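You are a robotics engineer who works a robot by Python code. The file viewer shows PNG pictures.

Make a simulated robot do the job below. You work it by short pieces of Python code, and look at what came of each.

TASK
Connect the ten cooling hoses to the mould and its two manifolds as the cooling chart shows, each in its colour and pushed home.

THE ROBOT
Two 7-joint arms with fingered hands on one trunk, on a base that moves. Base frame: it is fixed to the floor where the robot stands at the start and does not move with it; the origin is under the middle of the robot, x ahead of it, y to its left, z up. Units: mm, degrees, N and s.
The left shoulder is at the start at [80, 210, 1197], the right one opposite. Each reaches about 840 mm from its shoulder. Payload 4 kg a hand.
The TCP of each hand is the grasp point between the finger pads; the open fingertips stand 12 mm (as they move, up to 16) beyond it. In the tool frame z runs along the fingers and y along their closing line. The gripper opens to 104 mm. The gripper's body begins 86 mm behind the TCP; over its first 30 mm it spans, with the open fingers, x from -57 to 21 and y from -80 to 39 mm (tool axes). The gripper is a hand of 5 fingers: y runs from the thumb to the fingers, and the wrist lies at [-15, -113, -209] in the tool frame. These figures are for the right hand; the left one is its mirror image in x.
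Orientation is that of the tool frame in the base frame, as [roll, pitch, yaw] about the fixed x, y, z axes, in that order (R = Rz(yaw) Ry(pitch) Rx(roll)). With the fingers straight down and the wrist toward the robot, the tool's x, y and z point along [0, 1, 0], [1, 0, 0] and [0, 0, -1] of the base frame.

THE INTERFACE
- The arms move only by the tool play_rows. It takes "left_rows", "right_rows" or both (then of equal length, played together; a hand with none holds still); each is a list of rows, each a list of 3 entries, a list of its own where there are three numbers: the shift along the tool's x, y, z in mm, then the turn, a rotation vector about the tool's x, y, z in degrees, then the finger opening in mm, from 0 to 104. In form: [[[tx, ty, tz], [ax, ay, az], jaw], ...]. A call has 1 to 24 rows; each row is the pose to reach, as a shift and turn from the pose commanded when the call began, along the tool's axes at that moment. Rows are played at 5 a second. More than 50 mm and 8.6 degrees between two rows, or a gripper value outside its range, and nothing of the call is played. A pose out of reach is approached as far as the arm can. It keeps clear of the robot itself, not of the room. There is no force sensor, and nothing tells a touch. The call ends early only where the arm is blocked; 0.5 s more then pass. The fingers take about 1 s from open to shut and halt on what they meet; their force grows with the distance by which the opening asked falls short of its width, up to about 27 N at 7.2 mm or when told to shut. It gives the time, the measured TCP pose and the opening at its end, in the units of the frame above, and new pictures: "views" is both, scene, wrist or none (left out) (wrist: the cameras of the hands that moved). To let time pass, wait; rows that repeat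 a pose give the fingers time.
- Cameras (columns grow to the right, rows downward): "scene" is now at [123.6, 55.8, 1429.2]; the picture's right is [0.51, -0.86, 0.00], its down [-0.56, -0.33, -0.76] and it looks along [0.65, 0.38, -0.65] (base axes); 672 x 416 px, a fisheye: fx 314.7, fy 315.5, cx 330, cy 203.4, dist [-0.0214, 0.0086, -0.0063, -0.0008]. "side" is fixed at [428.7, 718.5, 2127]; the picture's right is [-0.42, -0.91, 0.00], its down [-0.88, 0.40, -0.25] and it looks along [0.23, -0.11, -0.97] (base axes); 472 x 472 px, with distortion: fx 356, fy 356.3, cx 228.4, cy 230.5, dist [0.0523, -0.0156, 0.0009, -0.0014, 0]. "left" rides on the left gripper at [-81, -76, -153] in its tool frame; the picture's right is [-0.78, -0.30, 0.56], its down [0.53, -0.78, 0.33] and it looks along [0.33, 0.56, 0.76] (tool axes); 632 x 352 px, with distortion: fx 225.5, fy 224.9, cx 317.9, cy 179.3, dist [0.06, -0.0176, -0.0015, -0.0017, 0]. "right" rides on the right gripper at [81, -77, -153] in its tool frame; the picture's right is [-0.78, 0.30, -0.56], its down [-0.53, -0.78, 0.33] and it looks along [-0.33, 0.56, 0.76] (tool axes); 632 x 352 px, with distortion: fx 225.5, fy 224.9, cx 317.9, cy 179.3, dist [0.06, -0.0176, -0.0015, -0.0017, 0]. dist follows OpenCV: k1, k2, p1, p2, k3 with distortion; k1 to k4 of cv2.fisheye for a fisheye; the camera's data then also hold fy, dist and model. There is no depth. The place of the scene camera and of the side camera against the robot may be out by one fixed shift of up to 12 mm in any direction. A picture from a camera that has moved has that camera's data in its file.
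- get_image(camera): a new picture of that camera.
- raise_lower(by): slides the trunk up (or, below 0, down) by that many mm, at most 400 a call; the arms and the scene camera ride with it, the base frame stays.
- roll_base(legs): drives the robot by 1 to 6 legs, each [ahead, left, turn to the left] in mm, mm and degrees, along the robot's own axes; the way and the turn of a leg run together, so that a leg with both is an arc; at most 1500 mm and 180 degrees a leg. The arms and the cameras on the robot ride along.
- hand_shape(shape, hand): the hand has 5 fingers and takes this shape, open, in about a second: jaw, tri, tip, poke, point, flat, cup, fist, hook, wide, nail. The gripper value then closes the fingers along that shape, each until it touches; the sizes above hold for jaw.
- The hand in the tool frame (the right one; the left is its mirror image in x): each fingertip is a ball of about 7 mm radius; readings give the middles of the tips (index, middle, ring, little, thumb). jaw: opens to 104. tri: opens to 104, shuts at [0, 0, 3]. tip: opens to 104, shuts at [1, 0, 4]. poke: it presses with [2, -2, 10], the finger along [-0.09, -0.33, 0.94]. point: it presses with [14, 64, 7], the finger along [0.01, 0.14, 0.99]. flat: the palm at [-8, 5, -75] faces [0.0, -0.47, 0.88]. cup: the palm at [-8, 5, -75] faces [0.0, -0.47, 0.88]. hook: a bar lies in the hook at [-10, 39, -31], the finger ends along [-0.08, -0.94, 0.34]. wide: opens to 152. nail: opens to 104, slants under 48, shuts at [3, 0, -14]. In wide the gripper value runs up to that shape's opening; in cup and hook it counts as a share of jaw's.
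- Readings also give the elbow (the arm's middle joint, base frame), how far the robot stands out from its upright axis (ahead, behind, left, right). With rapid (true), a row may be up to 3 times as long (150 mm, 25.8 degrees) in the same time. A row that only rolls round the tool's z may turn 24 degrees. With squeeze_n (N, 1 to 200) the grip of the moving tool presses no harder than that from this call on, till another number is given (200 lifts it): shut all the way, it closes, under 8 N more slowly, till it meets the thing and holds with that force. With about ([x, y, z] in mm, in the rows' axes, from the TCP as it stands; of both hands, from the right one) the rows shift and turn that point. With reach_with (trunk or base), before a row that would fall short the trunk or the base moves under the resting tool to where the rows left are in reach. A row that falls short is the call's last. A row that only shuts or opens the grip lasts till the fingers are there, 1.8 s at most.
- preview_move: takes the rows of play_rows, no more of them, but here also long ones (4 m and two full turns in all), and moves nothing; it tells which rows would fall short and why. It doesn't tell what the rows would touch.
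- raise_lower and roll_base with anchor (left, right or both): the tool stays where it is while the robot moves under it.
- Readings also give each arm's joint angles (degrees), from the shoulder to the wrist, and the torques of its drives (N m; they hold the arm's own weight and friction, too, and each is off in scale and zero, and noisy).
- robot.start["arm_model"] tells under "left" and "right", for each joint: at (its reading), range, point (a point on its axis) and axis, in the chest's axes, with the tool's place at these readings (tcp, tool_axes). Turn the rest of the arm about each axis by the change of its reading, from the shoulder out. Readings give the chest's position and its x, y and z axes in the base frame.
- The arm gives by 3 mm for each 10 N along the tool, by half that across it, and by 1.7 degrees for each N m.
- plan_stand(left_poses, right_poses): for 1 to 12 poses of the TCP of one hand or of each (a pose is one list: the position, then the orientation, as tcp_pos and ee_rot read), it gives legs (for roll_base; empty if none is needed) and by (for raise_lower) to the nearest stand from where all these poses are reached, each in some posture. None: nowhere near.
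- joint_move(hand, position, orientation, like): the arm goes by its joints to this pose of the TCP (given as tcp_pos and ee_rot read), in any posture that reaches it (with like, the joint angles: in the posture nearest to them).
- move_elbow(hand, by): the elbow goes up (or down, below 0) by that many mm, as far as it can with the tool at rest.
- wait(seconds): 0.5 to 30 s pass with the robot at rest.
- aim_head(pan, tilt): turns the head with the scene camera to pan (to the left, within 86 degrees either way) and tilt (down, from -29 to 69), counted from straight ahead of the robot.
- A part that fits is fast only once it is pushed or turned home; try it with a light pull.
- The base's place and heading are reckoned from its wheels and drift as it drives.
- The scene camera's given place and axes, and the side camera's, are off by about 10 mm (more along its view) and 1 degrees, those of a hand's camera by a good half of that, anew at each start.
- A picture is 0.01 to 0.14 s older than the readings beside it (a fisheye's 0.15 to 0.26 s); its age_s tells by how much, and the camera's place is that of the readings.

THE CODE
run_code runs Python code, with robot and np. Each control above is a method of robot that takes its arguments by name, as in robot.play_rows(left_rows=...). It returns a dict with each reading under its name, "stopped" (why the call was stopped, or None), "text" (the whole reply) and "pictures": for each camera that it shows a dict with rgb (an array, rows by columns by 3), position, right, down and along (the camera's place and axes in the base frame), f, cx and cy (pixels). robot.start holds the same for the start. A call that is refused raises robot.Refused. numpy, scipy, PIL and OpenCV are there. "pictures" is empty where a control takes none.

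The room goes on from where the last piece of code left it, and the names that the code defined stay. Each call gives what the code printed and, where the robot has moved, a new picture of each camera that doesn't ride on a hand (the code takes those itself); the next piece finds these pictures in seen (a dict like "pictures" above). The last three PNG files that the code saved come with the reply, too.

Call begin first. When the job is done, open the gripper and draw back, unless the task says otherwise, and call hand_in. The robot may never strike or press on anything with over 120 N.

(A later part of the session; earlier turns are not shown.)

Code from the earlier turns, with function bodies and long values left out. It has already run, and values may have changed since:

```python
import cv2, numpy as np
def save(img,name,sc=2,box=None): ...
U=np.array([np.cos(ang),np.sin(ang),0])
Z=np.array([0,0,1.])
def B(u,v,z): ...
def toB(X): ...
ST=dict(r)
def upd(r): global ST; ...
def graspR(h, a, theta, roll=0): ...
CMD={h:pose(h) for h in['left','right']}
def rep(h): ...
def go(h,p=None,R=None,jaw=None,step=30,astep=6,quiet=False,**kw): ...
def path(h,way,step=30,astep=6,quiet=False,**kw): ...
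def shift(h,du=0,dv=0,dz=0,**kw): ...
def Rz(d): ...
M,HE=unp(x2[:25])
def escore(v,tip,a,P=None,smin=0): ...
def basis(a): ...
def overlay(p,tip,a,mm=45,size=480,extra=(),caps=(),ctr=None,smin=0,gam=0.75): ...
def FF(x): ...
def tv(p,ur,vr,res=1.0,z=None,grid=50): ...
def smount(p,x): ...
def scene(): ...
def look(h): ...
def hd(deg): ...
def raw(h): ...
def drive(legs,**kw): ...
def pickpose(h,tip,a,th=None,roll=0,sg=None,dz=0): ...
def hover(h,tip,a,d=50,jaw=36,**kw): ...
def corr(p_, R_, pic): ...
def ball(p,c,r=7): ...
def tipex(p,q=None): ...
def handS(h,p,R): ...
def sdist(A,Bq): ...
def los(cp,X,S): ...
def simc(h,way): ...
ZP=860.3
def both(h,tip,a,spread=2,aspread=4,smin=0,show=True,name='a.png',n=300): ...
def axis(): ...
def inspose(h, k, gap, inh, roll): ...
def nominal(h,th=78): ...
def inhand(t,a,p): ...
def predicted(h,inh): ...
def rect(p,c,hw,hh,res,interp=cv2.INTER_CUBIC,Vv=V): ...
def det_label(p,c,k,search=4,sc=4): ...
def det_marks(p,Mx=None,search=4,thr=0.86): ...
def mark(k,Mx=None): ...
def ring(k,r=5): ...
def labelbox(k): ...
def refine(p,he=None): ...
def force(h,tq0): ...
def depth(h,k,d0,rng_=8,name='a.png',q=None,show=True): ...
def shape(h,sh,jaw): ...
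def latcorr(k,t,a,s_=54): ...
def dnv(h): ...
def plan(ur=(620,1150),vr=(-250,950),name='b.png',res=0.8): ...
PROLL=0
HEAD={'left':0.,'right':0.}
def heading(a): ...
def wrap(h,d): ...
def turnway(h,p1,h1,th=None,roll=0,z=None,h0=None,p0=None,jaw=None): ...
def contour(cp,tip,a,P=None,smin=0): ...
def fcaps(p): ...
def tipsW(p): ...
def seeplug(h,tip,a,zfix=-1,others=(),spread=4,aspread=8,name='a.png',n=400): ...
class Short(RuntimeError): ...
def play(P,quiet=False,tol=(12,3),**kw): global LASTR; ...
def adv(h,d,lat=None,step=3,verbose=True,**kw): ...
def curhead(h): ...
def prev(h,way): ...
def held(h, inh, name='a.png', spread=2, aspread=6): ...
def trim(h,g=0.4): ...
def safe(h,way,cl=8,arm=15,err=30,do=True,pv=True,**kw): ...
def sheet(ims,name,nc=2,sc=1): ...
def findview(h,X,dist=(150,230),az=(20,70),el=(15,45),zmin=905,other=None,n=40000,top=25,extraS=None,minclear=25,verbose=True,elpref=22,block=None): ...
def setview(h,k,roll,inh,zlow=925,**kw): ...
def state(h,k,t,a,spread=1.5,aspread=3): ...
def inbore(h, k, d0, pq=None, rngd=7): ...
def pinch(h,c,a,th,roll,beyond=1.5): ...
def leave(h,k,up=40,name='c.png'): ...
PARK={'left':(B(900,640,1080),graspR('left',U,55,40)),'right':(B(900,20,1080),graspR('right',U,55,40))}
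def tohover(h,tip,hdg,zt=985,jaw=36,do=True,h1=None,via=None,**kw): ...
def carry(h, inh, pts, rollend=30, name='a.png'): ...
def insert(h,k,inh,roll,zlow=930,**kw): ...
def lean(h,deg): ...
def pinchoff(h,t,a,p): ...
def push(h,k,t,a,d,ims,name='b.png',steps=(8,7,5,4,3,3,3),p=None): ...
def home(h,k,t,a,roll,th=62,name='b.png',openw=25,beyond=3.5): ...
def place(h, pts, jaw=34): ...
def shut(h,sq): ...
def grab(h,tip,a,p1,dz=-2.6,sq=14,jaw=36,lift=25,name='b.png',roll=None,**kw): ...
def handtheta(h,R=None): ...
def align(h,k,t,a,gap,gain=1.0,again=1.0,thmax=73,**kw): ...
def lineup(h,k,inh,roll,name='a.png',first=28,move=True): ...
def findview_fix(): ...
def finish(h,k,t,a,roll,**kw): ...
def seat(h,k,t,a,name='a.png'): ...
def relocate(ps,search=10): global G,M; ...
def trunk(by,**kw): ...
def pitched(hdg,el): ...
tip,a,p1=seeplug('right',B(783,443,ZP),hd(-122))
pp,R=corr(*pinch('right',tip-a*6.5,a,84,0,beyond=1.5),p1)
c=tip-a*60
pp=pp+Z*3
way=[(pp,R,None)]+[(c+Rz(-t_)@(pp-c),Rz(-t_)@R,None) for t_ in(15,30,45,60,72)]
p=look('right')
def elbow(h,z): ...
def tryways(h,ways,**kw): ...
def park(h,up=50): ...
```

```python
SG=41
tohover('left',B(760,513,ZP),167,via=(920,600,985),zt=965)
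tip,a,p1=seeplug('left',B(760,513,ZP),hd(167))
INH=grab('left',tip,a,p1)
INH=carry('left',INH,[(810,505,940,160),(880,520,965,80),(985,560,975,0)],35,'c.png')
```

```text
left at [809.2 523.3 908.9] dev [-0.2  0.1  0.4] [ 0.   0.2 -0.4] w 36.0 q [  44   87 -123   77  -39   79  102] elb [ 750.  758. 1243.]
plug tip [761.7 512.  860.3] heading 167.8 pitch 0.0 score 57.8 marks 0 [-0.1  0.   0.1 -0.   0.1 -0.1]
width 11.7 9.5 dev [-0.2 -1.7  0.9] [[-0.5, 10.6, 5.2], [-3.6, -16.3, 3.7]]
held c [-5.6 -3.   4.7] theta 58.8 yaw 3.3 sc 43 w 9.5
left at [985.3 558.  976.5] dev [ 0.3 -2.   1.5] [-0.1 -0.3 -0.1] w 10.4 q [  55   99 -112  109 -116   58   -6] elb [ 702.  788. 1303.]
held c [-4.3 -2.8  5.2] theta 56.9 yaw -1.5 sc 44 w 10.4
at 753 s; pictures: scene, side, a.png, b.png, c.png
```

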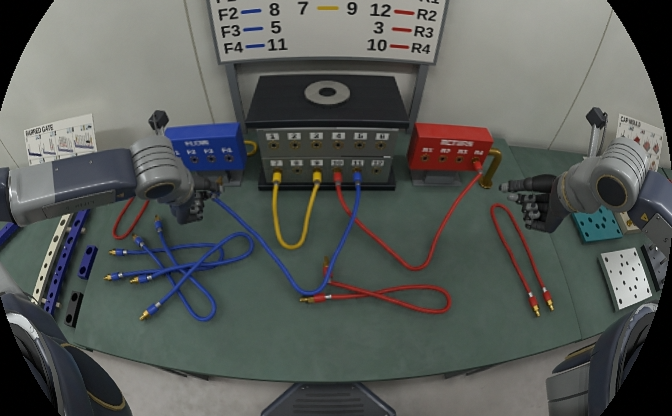

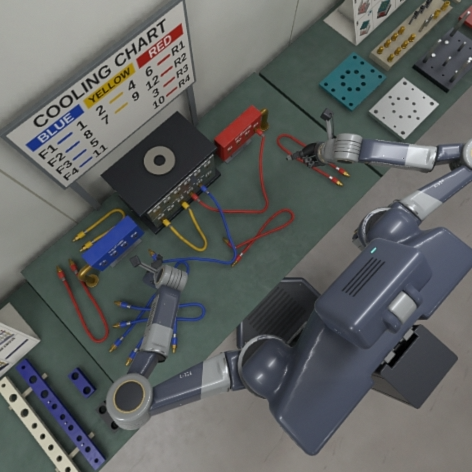

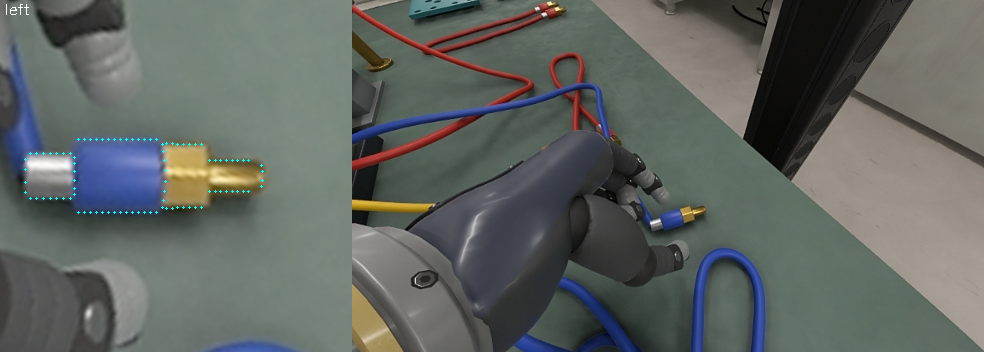

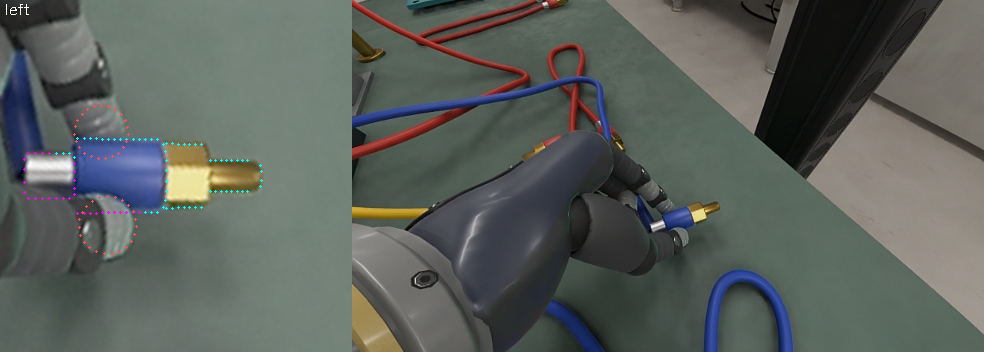

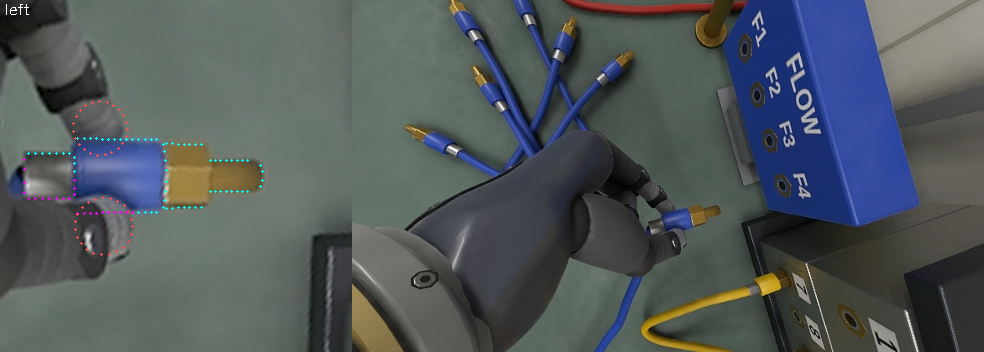

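```python
def lineup(h,k,inh,roll,name='a.png',first=28,move=True):
    A=axis()
    if move: pp,R=inspose(h,k,first,inh,roll);safe(h,[(pp,R,None)],cl=4,step=15,astep=4,quiet=True)
    t,a,p,q,i0=both(h,*predicted(h,inh),spread=3,aspread=8,show=False,n=500);print('   rel',toB(t-M[k]),len(p['ob']),len(q['ob']))
    ok=False
    for it,(gap,ag) in enumerate(((16,1),(5,0.6),(4,0),(4,0))):
        t,a=align(h,k,t,a,gap,gain=1.0 if it<2 else 0.7,again=ag)
        t,a,p,q,i1=both(h,t,a,spread=1.5 if it==0 else 1,aspread=3,show=False,n=150);e=t-M[k];el=np.linalg.norm(e-A*(e@A));an=np.degrees(np.arccos(min(1,a@A)))
        print('   rel',toB(e),len(p['ob']),len(q['ob']))
        if it>0 and el<0.9: ok=True;break
    ex=[(ring(k),(0,255,0))]
    sheet([overlay(z,t,a,mm=42,size=352,ctr=M[k]-A*20,extra=ex,caps=fcaps(p)) for z in(p,q)]+[q['rgb']],name,3)
    if (not ok and el>1.4) or an>8.5 or len(q['ob'])<2: raise RuntimeError('not lined up')
    return t,a
def finish(h,k,t,a,roll,**kw):
    t,a,d,p=seat(h,k,t,a,'b.png');t,a,d=home(h,k,t,a,roll,**kw);leave(h,k)
setview('left','F4',35,INH,zlow=965)
t,a=lineup('left','F4',INH,35)
finish('left','F4',t,a,35)
```

```text
view: tcp [909. 504. 996.] cam [ 983.  335. 1062.] d 259 el 23 q [ 11.  75. -91.  79. -72.  52.   7.] 7779 65
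right at [910.3 506.3 991.5] dev [ 1.3  2.4 -4.3] [-0.3 -0.1 -0.2] w 22.3 q [ 11  74 -90  80 -74  53   8] elb [ 832.   41. 1163.]
tip [1069.   553.6  961.5] head -0.4 pitch -2.8 sc 43 | in hand c [-4.9 -3.3  4.5] theta 54.5 yaw -0.2 w 10.4 t 758.2
   rel [-28.6  -0.6   0. ] 8 6
tip [1081.9  554.5  961.5] head -0.0 pitch 0.5 sc 45 | in hand c [-4.8 -3.2  4.7] theta 54.9 yaw -0.5 w 10.4 t 759.1
   rel [-15.8   0.3   0. ] 8 6
tip [1092.8  553.9  961.3] head -0.2 pitch 0.6 sc 44 | in hand c [-4.8 -3.   5. ] theta 55.1 yaw -0.9 w 10.4 t 759.9
   rel [-4.8 -0.3 -0.1] 8 6
  F4 depth 3.3 head -0.7 pitch 1.3 sc 0.48 marks 6 5 dev [-1.1  1.2 -0.2] w 10.9
  F4 depth 5.1 head -1.7 pitch 1.1 sc 0.47 marks 4 5 dev [-3.4  1.8 -0.5] w 10.6
  F4 depth 8.6 head 0.2 pitch -0.2 sc 0.46 marks 5 5 dev [-4.5  2.6  0.1] w 10.6
     grip s 39.1 beyond 1.5
  F4 depth 8.6 head 1.2 pitch 0.4 sc 0.57 marks 6 5 dev [-0.1 -1.2  0.6] w 22.9
  F4 depth 8.6 head 1.9 pitch 1.6 sc 0.60 marks 5 5 dev [ 0.8  1.  -0.3] w 0.0
     pinch s 55.6 beyond 2.8 y -0.3 gap 7.6
  F4 depth 8.9 head 0.1 pitch 1.7 sc 0.56 marks 4 5 dev [-5.8  0.4 -0.7] w 0.0
     pinch s 54.9 beyond 2.7 y 0.4 gap 6.2
  F4 depth 9.7 head -0.7 pitch 2.7 sc 0.57 marks 4 5 dev [-7.8  0.9 -1.7] w 0.0
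     pinch s 54.0 beyond 3.4 y 1.1 gap 7.8
  F4 depth 10.7 head -1.5 pitch 2.9 sc 0.53 marks 4 5 dev [-11.2   1.4  -2.5] w 0.0
     pinch s 52.7 beyond 3.7 y 0.6 gap 7.0
  F4 depth 14.4 head -1.1 pitch 0.8 sc 0.49 marks 4 5 dev [-10.7   1.9  -2.2] w 0.0
     pinch s 52.5 beyond 4.0 y 0.8 gap 7.0
  F4 depth 14.6 head -1.5 pitch 0.6 sc 0.49 marks 4 5 dev [-13.2   1.9  -2. ] w 0.0
  F4 depth 14.5 head 0.2 pitch -1.8 sc 0.50 marks 4 5 dev [ 4.3  1.  -1.8] w 0.0
  pull [-8.   0.8 -0.7]
  F4 depth 14.6 head 0.6 pitch -2.3 sc 0.50 marks 5 3 dev [-0.9  0.3  0.3] w 26.7
at 777 s; pictures: scene, side, a.png, b.png, c.png
```

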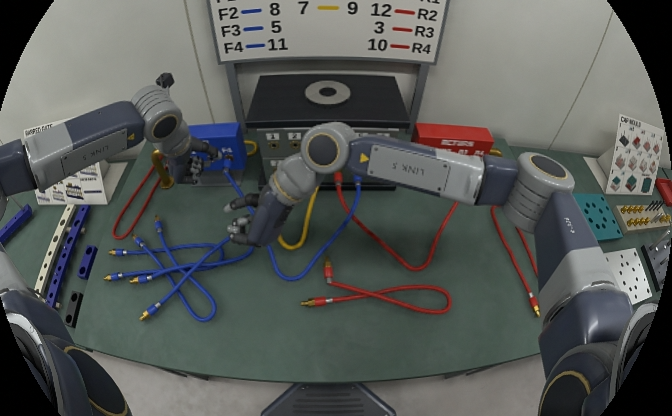

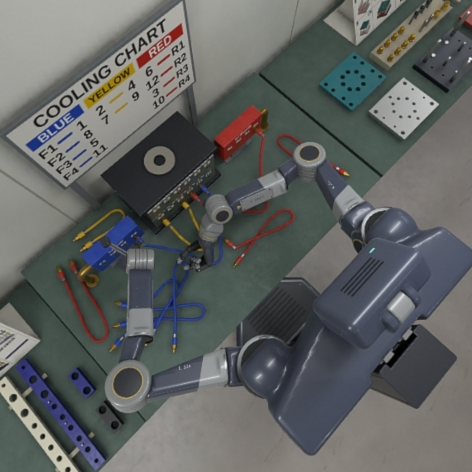

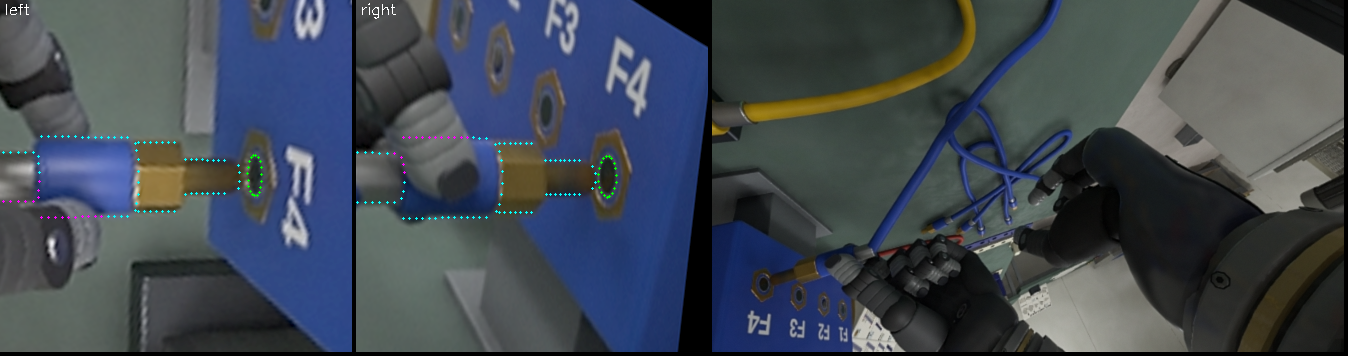

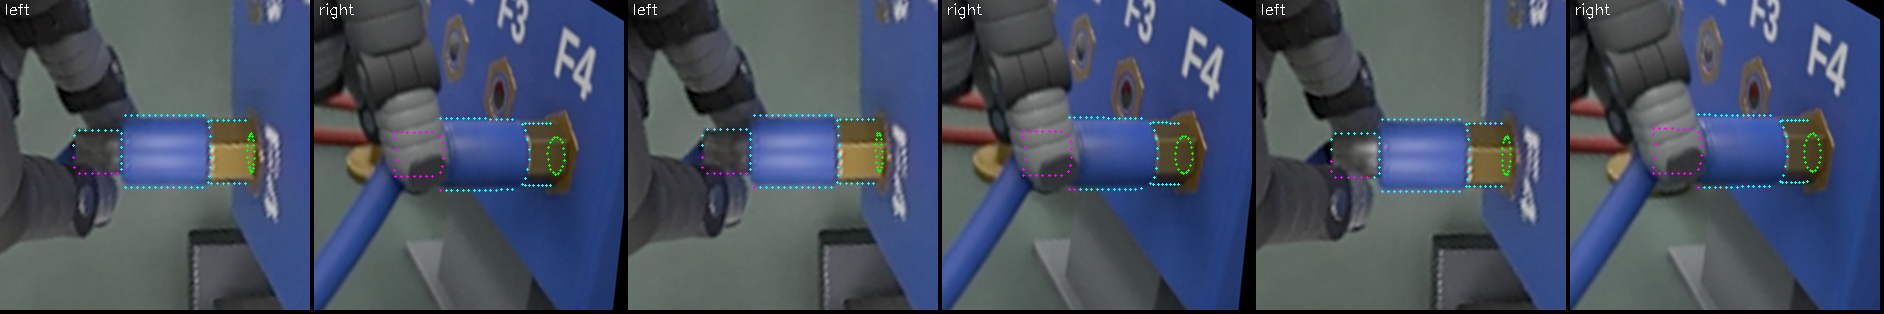

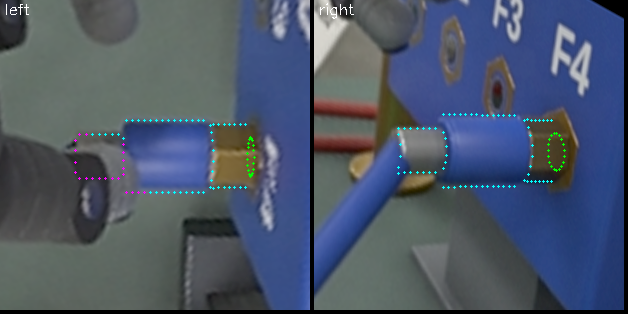

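```python
park('right'); park('left'); plan()
```

```text
at 783 s; pictures: scene, side, b.png
```

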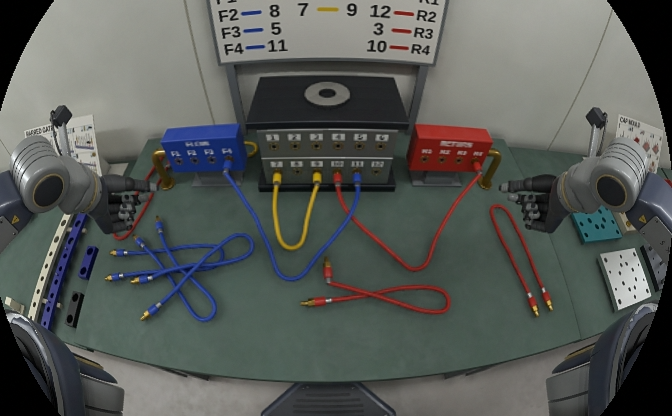

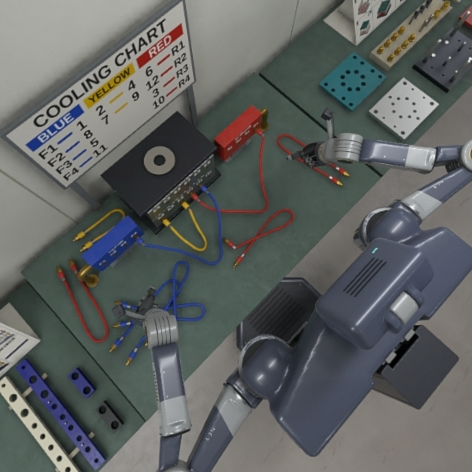

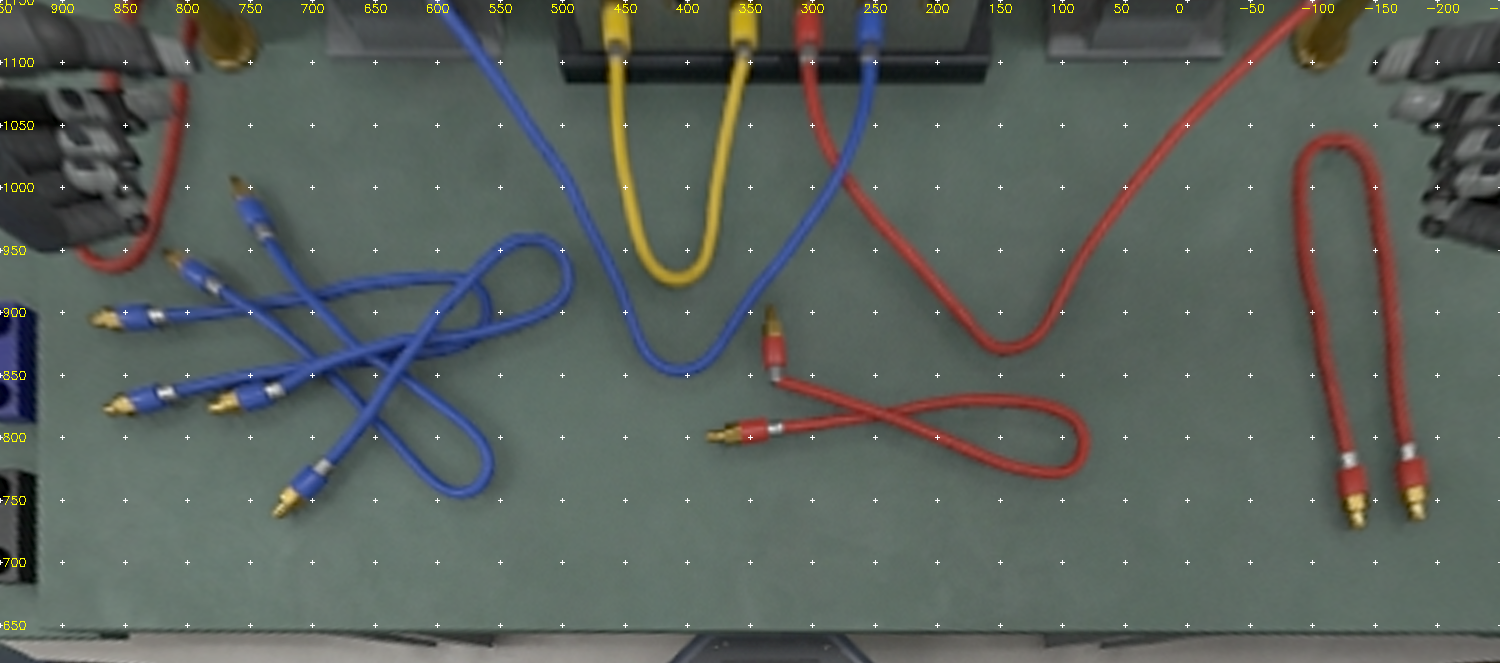

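```python
import inspect
h='right'
tohover(h,B(904,333,ZP),3,via=(900,200,1000),zt=975); tip,a,p1=seeplug(h,B(904,333,ZP),hd(3))
```

```text
right at [856.5 354.2 906.4] dev [ 0.1  1.7 -1.6] [ 0.  -0.3  0. ] w 35.5 q [ -26   88 -126   83 -101  100   31] elb [ 824.  237. 1251.]
plug tip [905.6 334.1 860.3] heading 5.1 pitch 0.0 score 52.9 marks 6 [-0.1  0.9 -0.4  0.1 -0.1  0.1]
at 788 s; pictures: scene, side, a.png
```

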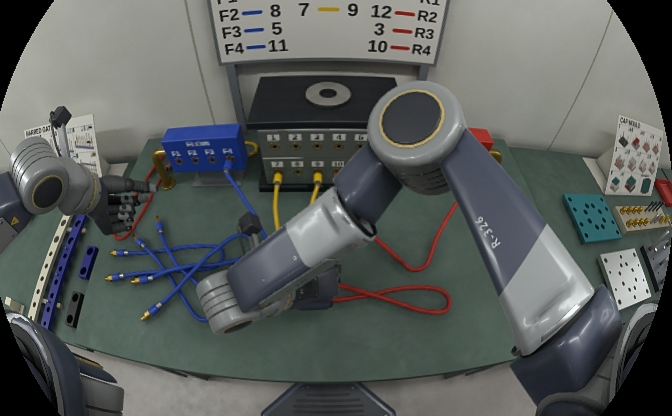

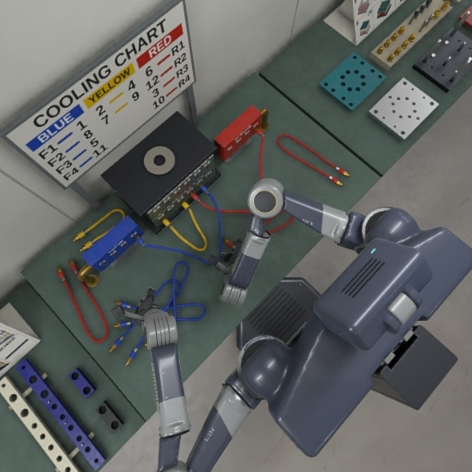

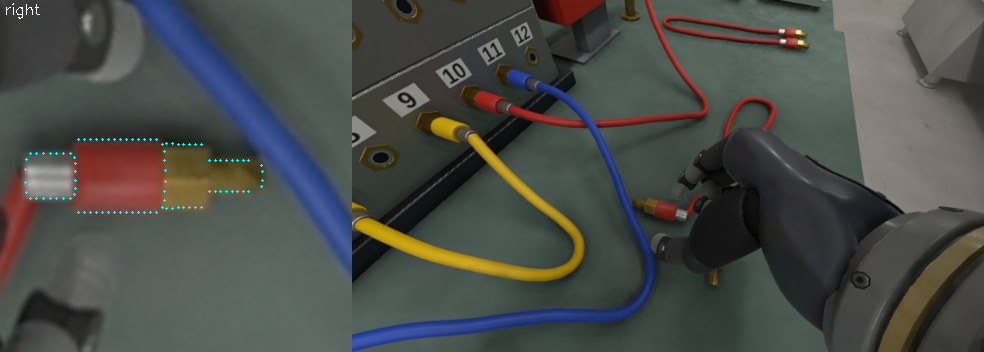

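```python
INH=grab(h,tip,a,p1,jaw=33)
```

```text
width 12.0 11.4 dev [ 0.9 -0.6  1.2] [[0.8, 12.3, 4.4], [-0.4, -14.8, 2.5]]
held c [ 1.8 -2.   5.8] theta 57.4 yaw -2.9 sc 38 w 11.4
at 793 s; pictures: scene, side, b.png
```

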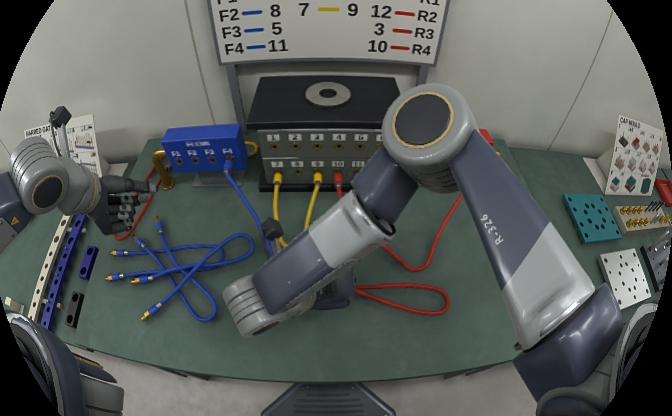

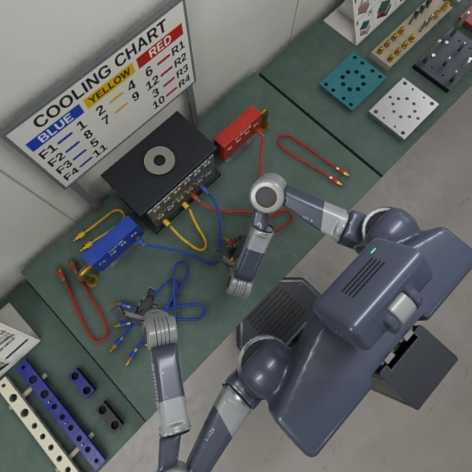

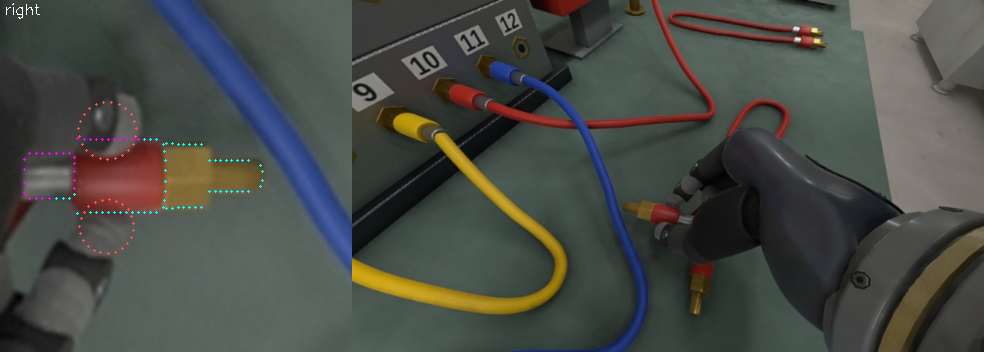

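```python
k='12';roll=35
INH=carry(h,INH,[(850,300,915,3),(870,240,975,0),(985,212,945,0)],roll,'c.png')
setview(h,k,roll,INH,zlow=945)
t,a=lineup(h,k,INH,roll)
```

```text
right at [985.3 212.5 946.1] dev [0.3 0.5 1.1] [-0.  -0.3 -0.2] w 11.7 q [  28  102 -123  104 -117   58   18] elb [ 799.  -33. 1319.]
held c [ 2.2 -2.3  5.9] theta 58.4 yaw -1.0 sc 40 w 11.7
view: tcp [924. 268. 967.] cam [ 985.  442. 1010.] d 262 el 21 q [ 32.  68. -93.  84. -66.  59.  -4.] 4537 22
left at [926.9 267.3 966.8] dev [ 2.5 -0.9 -0. ] [ 0.1 -0.1  0. ] w 26.6 q [ 32  68 -93  84 -66  59  -3] elb [ 775.  703. 1139.]
tip [1068.6  217.1  914.4] head 1.6 pitch -2.7 sc 42 | in hand c [ 2.4 -2.9  4.4] theta 55.3 yaw -0.8 w 12.9 t 803.0
   rel [-29.    1.3  -1.9] 8 2
tip [1083.1  216.2  918.1] head -0.7 pitch 0.1 sc 42 | in hand c [ 3.2 -3.1  4.5] theta 55.7 yaw -0.4 w 12.8 t 803.8
   rel [-14.5   0.4   1.8] 7 2
tip [1093.7  214.   915.3] head -0.3 pitch -0.1 sc 41 | in hand c [ 3.4 -2.9  4.6] theta 55.5 yaw -0.2 w 12.3 t 804.7
   rel [-4.  -1.9 -0.9] 7 2
tip [1093.5  216.2  916.7] head -0.3 pitch -0.1 sc 41 | in hand c [ 3.4 -3.   4.5] theta 55.6 yaw -0.2 w 12.3 t 805.3
   rel [-4.2  0.4  0.4] 7 2
at 805 s; pictures: scene, side, c.png, a.png
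```

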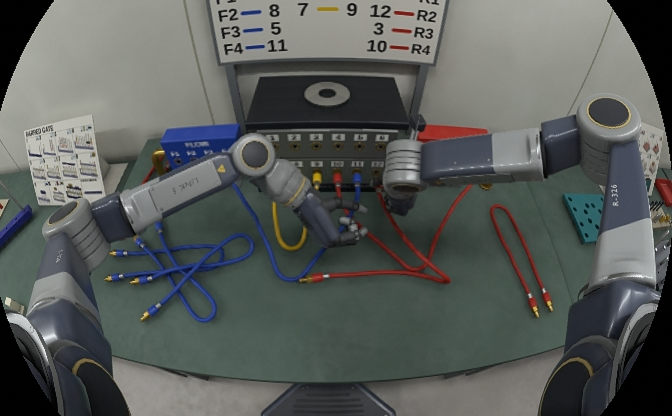

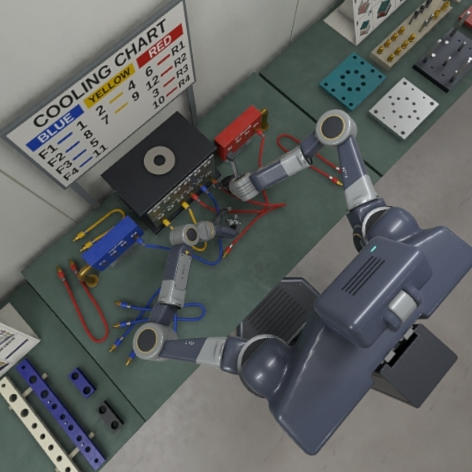

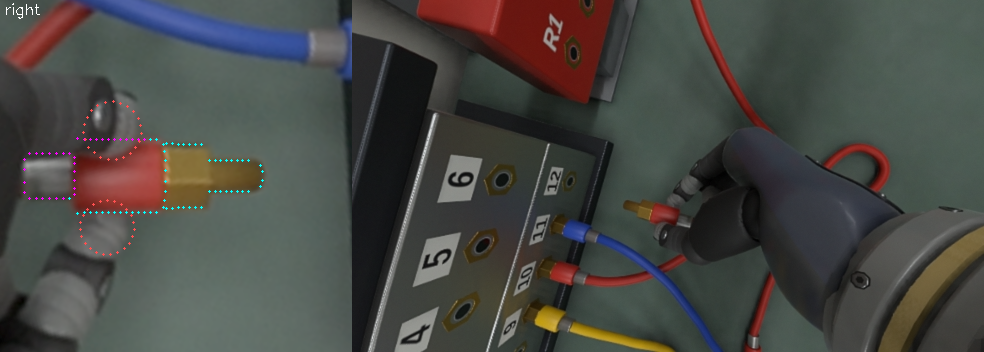

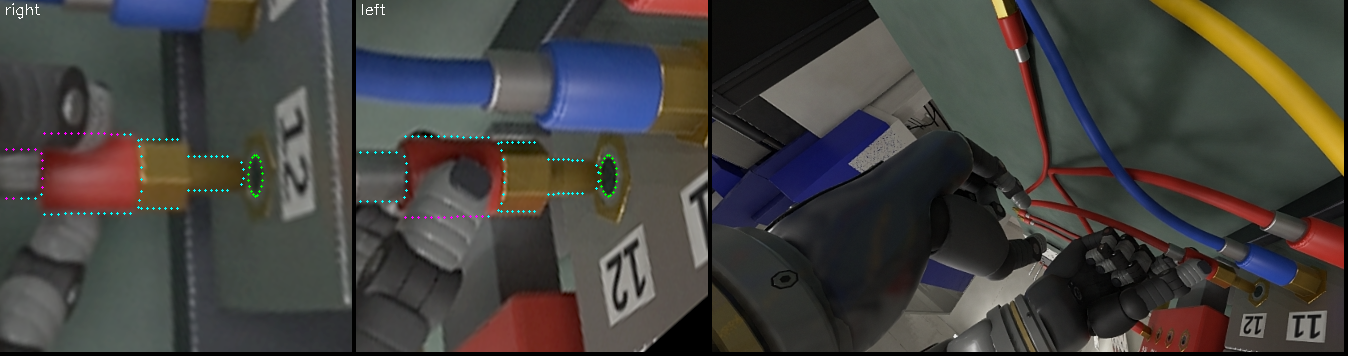

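```python
finish(h,k,t,a,roll)
```

```text
12 depth 2.8 head -1.9 pitch -0.5 sc 0.46 marks 6 1 dev [ 1.4 -0.3 -0.5] w 11.8
  12 depth 4.2 head 2.5 pitch 2.3 sc 0.46 marks 6 1 dev [-1.3 -1.3 -0.7] w 10.4
  12 depth 7.5 head 2.1 pitch 1.1 sc 0.45 marks 6 1 dev [-2.6 -1.1 -0.2] w 10.1
     grip s 37.3 beyond 0.4
  12 depth 7.5 head 1.3 pitch 1.6 sc 0.59 marks 6 1 dev [ 1.2 -0.5 -0.5] w 25.5
  12 depth 7.5 head 2.0 pitch 0.3 sc 0.61 marks 6 1 dev [ 0.2  0.3 -0.1] w 7.9
     pinch s 56.3 beyond 4.4 y 1.5 gap 6.8
  12 depth 8.1 head 1.3 pitch 1.9 sc 0.62 marks 5 1 dev [-3.9 -1.  -0.4] w 7.4
     pinch s 55.1 beyond 4.2 y 1.8 gap 7.3
  12 depth 8.3 head 4.5 pitch -3.5 sc 0.56 marks 5 1 dev [-7.6  2.3 -2.7] w 6.0
     pinch s 50.0 beyond 11.3 y 2.0 gap 1.1
Traceback (most recent call last):
  File "code116", line 1, in <module>
    finish(h,k,t,a,roll)
    ~~~~~~^^^^^^^^^^^^^^
  File "code107", line 17, in finish
    t,a,d,p=seat(h,k,t,a,'b.png');t,a,d=home(h,k,t,a,roll,**kw);leave(h,k)
                                        ~~~~^^^^^^^^^^^^^^^^^^^
  File "code76", line 13, in home
    return push(h,k,t,a,d,ims,name)
  File "code75", line 11, in push
    if be<-4.5 or be>9 or s_<44: sheet(ims[-12:],name,6);raise RuntimeError('pinch slipped')
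                                                         ^^^^^^^^^^^^^^^^^^^^^^^^^^^^^^^^^^^
RuntimeError: pinch slipped
at 815 s; pictures: scene, side, b.png
```

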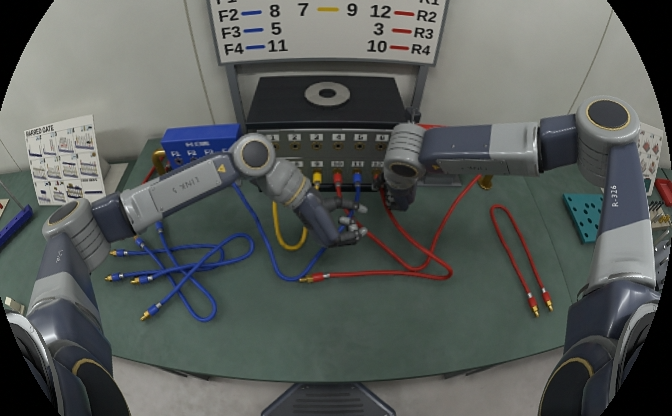

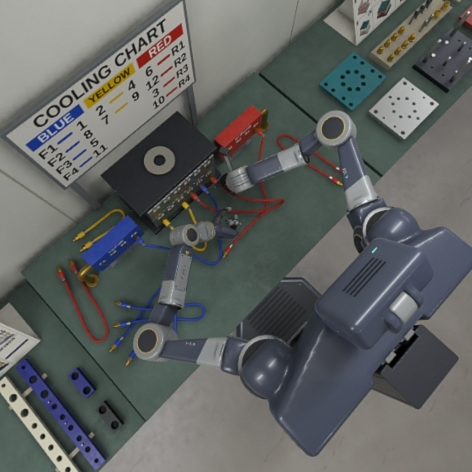

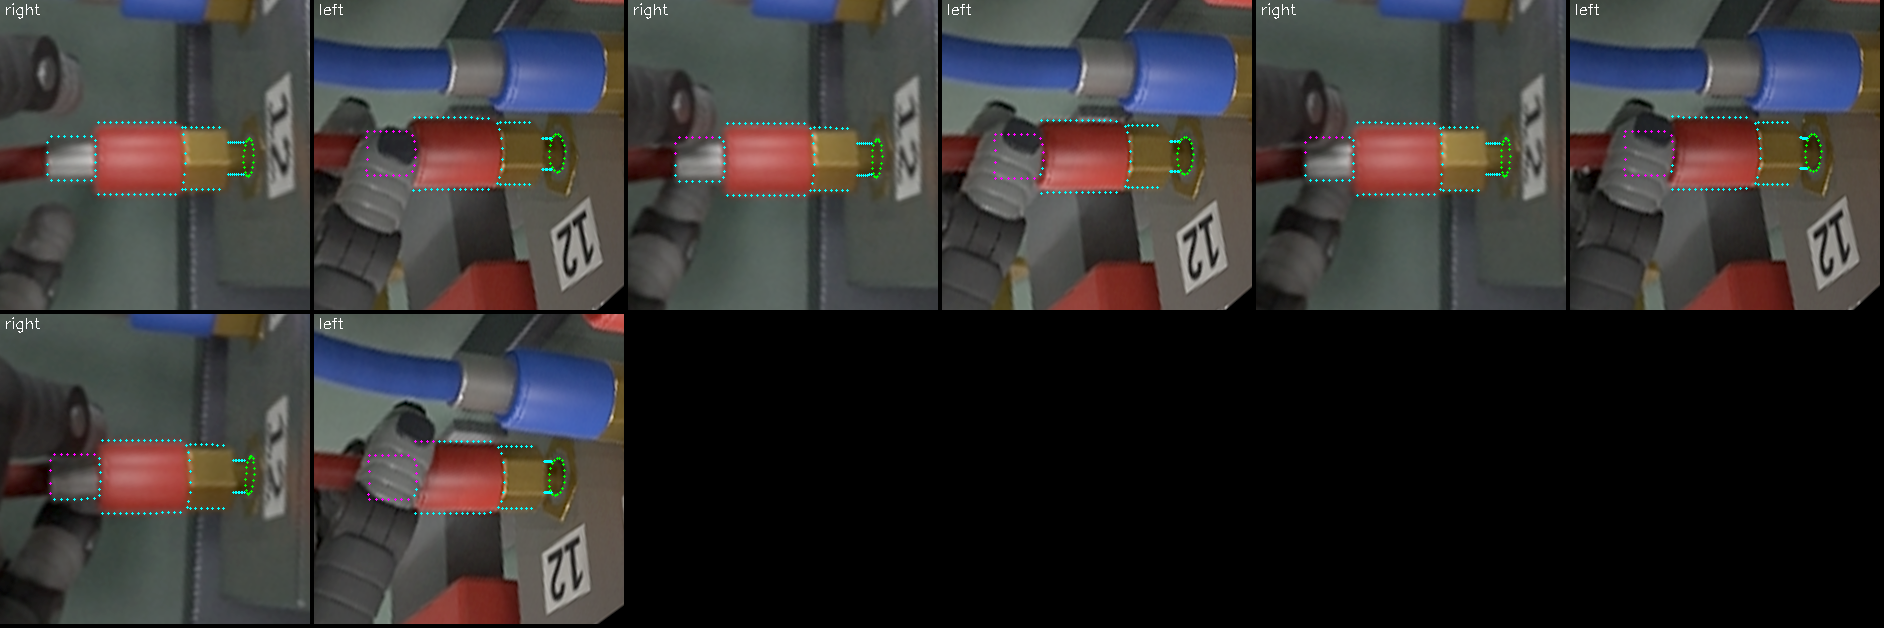

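```python
t,a,d,i,p=inbore(h,k,8,rngd=4)
t,a,d=home(h,k,t,a,roll,beyond=1.5);leave(h,k)
```

```text
12 depth 8.3 head 4.4 pitch -3.7 sc 0.60 marks 5 1 dev [-7.6  2.3 -2.7] w 6.0
  12 depth 7.9 head 2.0 pitch -1.0 sc 0.60 marks 6 1 dev [ 1.3 -0.5  1.7] w 26.4
  12 depth 7.8 head 1.6 pitch -0.8 sc 0.64 marks 6 1 dev [ 1.5 -0.7  1.2] w 9.5
     pinch s 56.3 beyond 0.8 y 1.7 gap 7.8
  12 depth 8.3 head 0.1 pitch 1.8 sc 0.58 marks 5 1 dev [-3.9 -1.5  1.5] w 7.8
     pinch s 54.3 beyond 0.1 y 1.9 gap 6.5
  12 depth 8.7 head 1.6 pitch 3.4 sc 0.58 marks 5 1 dev [-6.6 -0.7 -0.7] w 7.7
     pinch s 53.0 beyond -0.0 y 0.4 gap 7.9
  12 depth 9.8 head 2.9 pitch 4.8 sc 0.61 marks 5 1 dev [-9.7 -2.1 -2.2] w 7.7
     pinch s 52.4 beyond 0.2 y 0.1 gap 6.7
  12 depth 14.1 head 0.1 pitch -0.8 sc 0.53 marks 5 1 dev [-8.8 -2.5 -0.7] w 7.6
     pinch s 51.9 beyond 0.4 y 1.2 gap 6.7
  12 depth 14.1 head -0.4 pitch -1.0 sc 0.52 marks 4 1 dev [-11.4  -2.4  -0.9] w 7.6
  12 depth 14.1 head -0.2 pitch -1.8 sc 0.57 marks 5 1 dev [ 3.6 -1.9  0.2] w 7.1
  pull [-9.4 -0.2  0.5]
  12 depth 14.1 head -1.3 pitch -1.0 sc 0.54 marks 6 1 dev [ 1.2 -1.4  0.7] w 24.7
at 828 s; pictures: scene, side, b.png, c.png
```

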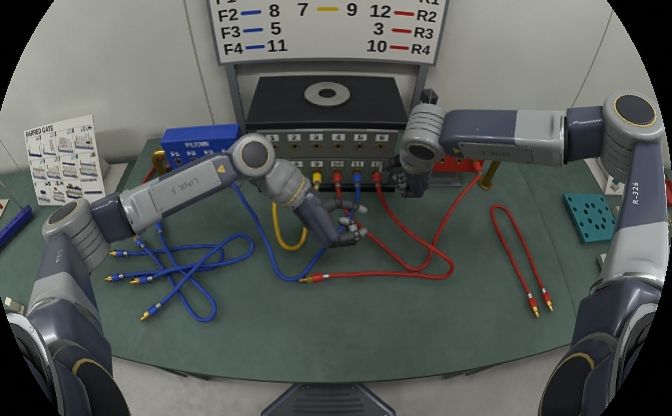

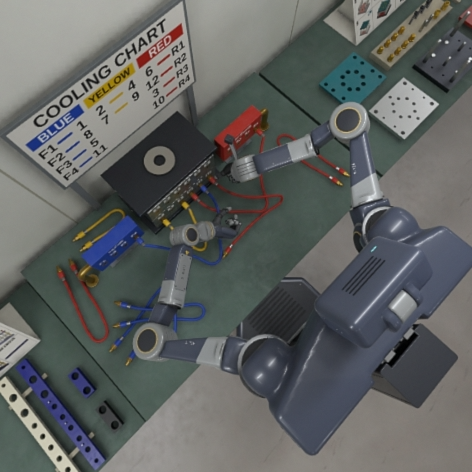

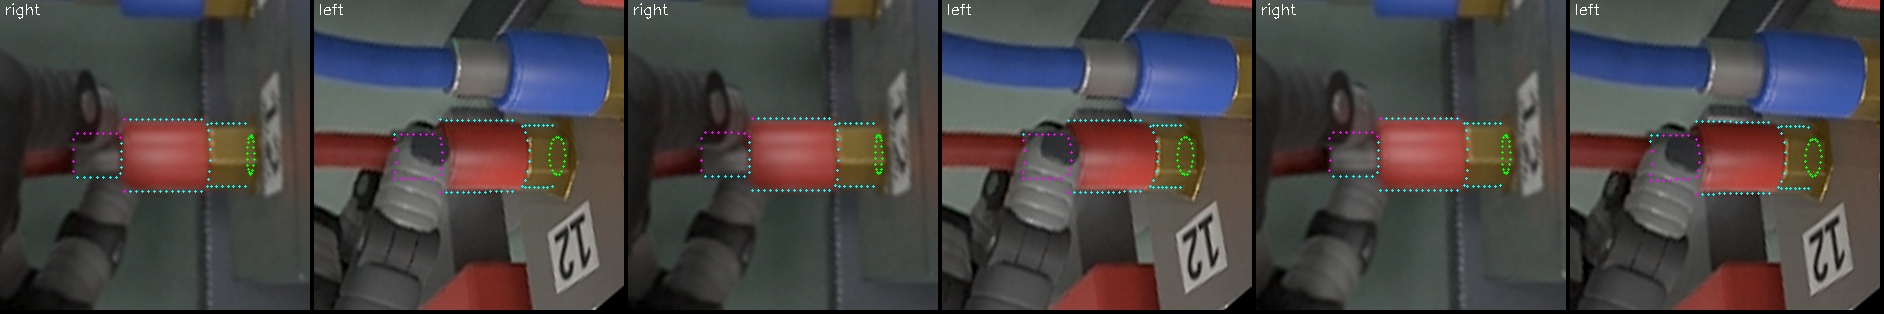

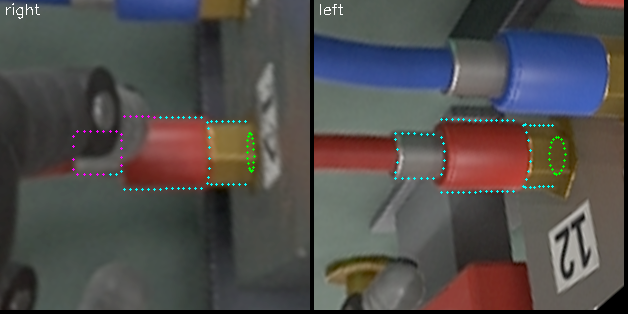

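```python
park('left'); park('right'); plan((700,1150),(-100,600),res=0.5)
```

```text
at 835 s; pictures: scene, side, b.png
```

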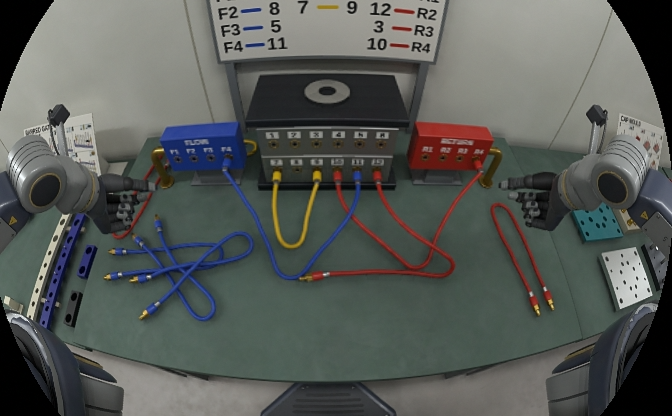

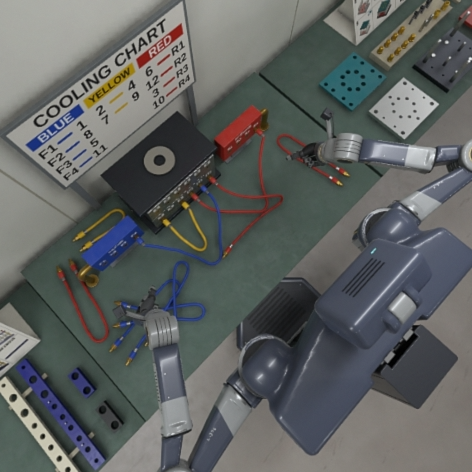

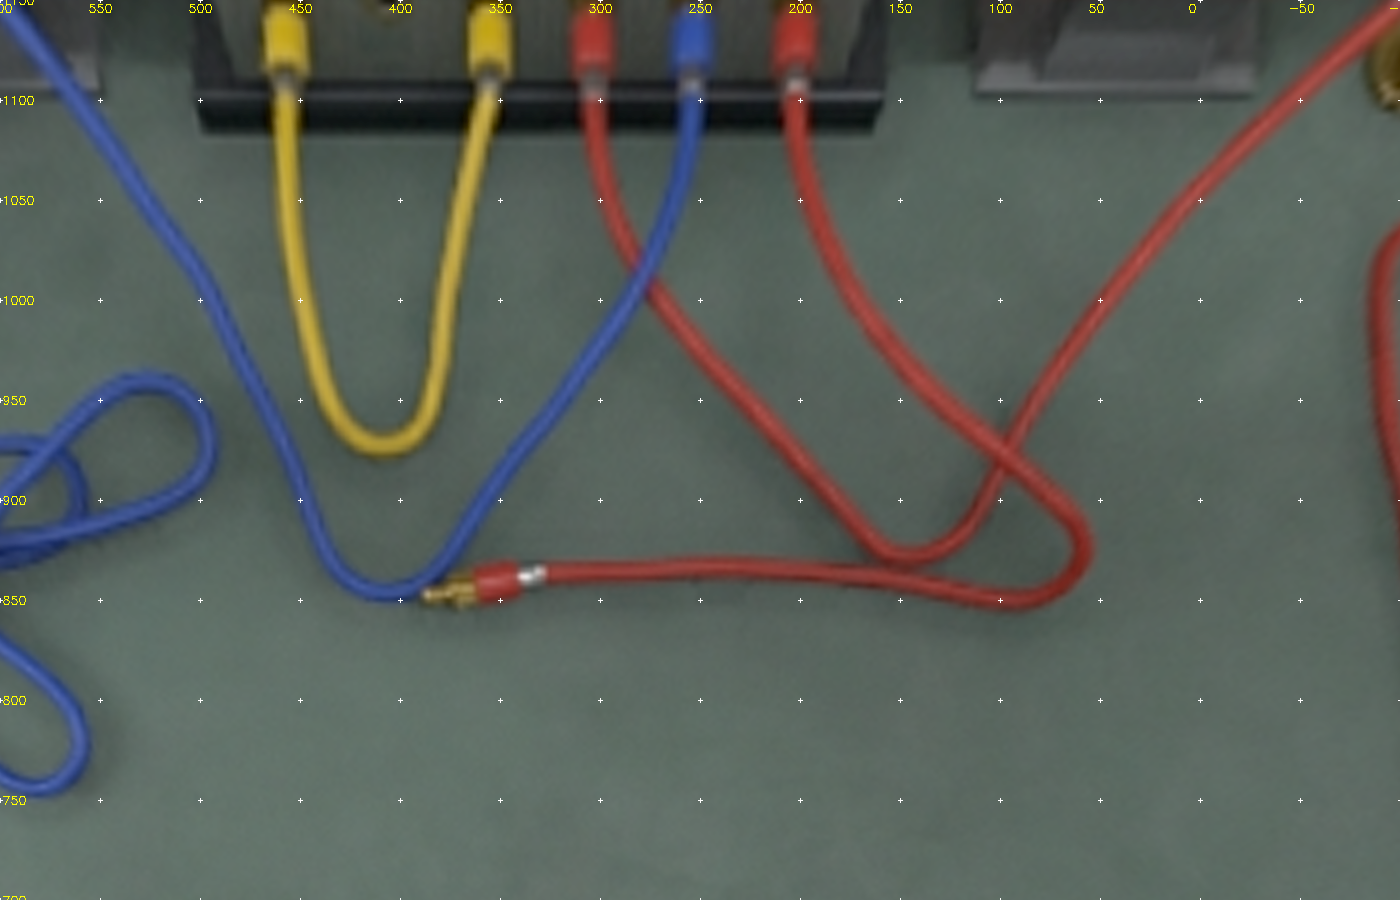

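```python
h='right'
tohover(h,B(852,389,ZP),100,via=(880,220,985),zt=965,do=False,h1=100)
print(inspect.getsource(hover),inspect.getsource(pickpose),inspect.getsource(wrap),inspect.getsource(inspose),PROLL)
```

```text
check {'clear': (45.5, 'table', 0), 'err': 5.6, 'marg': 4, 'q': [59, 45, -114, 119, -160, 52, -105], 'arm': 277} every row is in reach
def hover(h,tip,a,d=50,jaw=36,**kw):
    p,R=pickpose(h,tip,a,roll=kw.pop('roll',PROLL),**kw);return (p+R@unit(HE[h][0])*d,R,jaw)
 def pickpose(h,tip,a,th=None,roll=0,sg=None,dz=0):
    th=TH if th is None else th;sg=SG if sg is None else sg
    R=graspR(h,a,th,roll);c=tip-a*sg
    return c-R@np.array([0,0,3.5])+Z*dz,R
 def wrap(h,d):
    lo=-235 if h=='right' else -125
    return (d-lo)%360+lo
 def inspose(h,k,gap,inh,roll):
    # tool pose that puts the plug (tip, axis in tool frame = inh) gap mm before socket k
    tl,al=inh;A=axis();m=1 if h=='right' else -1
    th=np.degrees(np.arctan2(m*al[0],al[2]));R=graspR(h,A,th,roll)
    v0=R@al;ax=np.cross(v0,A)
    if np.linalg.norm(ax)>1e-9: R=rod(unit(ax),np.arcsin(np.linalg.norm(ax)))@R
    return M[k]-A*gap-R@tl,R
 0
at 835 s; pictures: scene, side
```

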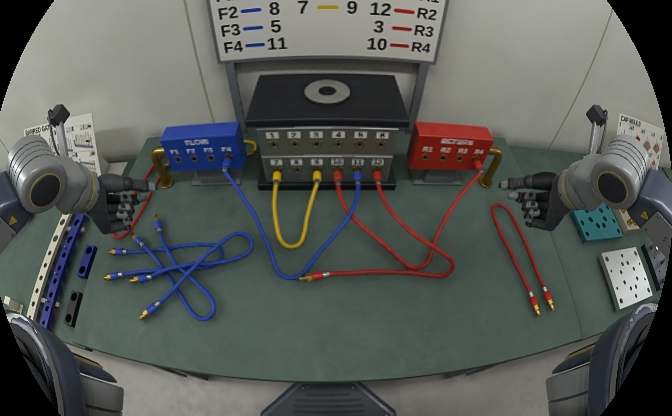

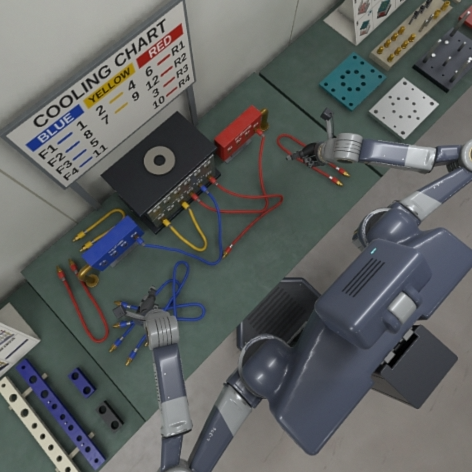

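```python
tohover(h,B(852,389,ZP),100,via=(880,220,985),zt=965,h1=100,jaw=33); tip,a,p1=seeplug(h,B(852,389,ZP),hd(100))
```

```text
right at [837.6 339.  907.5] dev [-0.8 -0.4 -0.5] [-0.1 -0.  -0. ] w 32.3 q [  52   59 -118  119 -164   47  -86] elb [ 702.  -98. 1099.]
plug tip [853.5 387.8 860.3] heading 101.2 pitch 0.0 score 56.5 marks 8 [ 0.9  1.   0.6 -0.  -0.2  0.1]
at 842 s; pictures: scene, side, a.png
```

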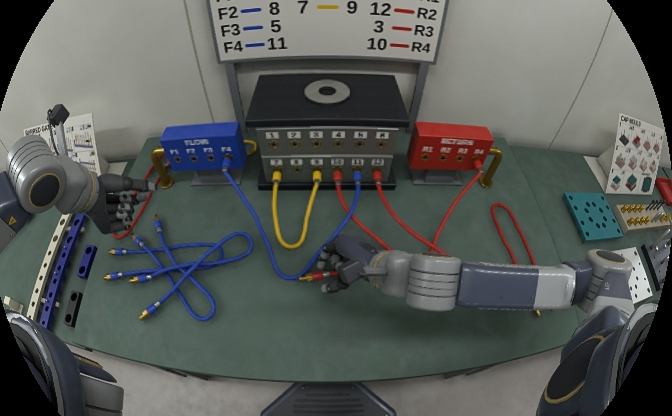

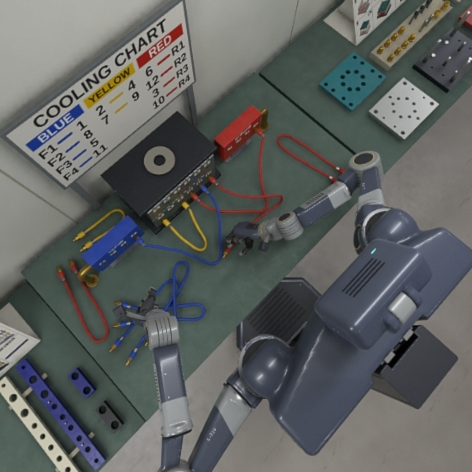

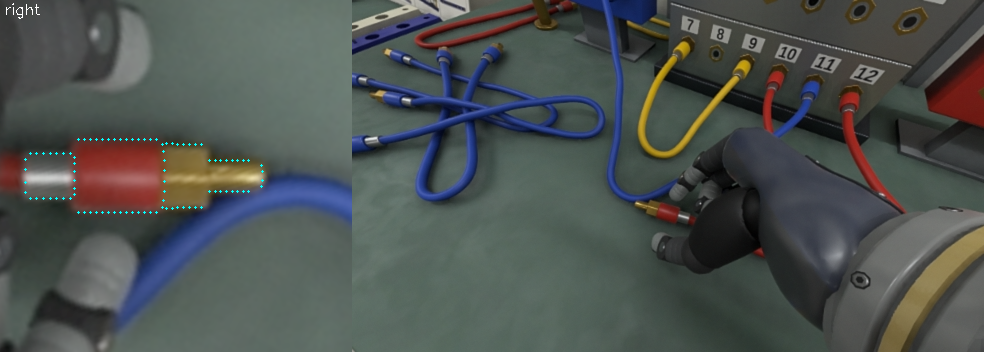

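```python
INH=grab(h,tip,a,p1,jaw=30)
```

```text
width 11.5 9.7 dev [0.7 0.1 1.9] [[0.9, 12.5, 5.4], [2.6, -15.7, 3.3]]
held c [ 3.7 -2.5  6.9] theta 59.0 yaw 0.1 sc 41 w 9.7
at 847 s; pictures: scene, side, b.png
```

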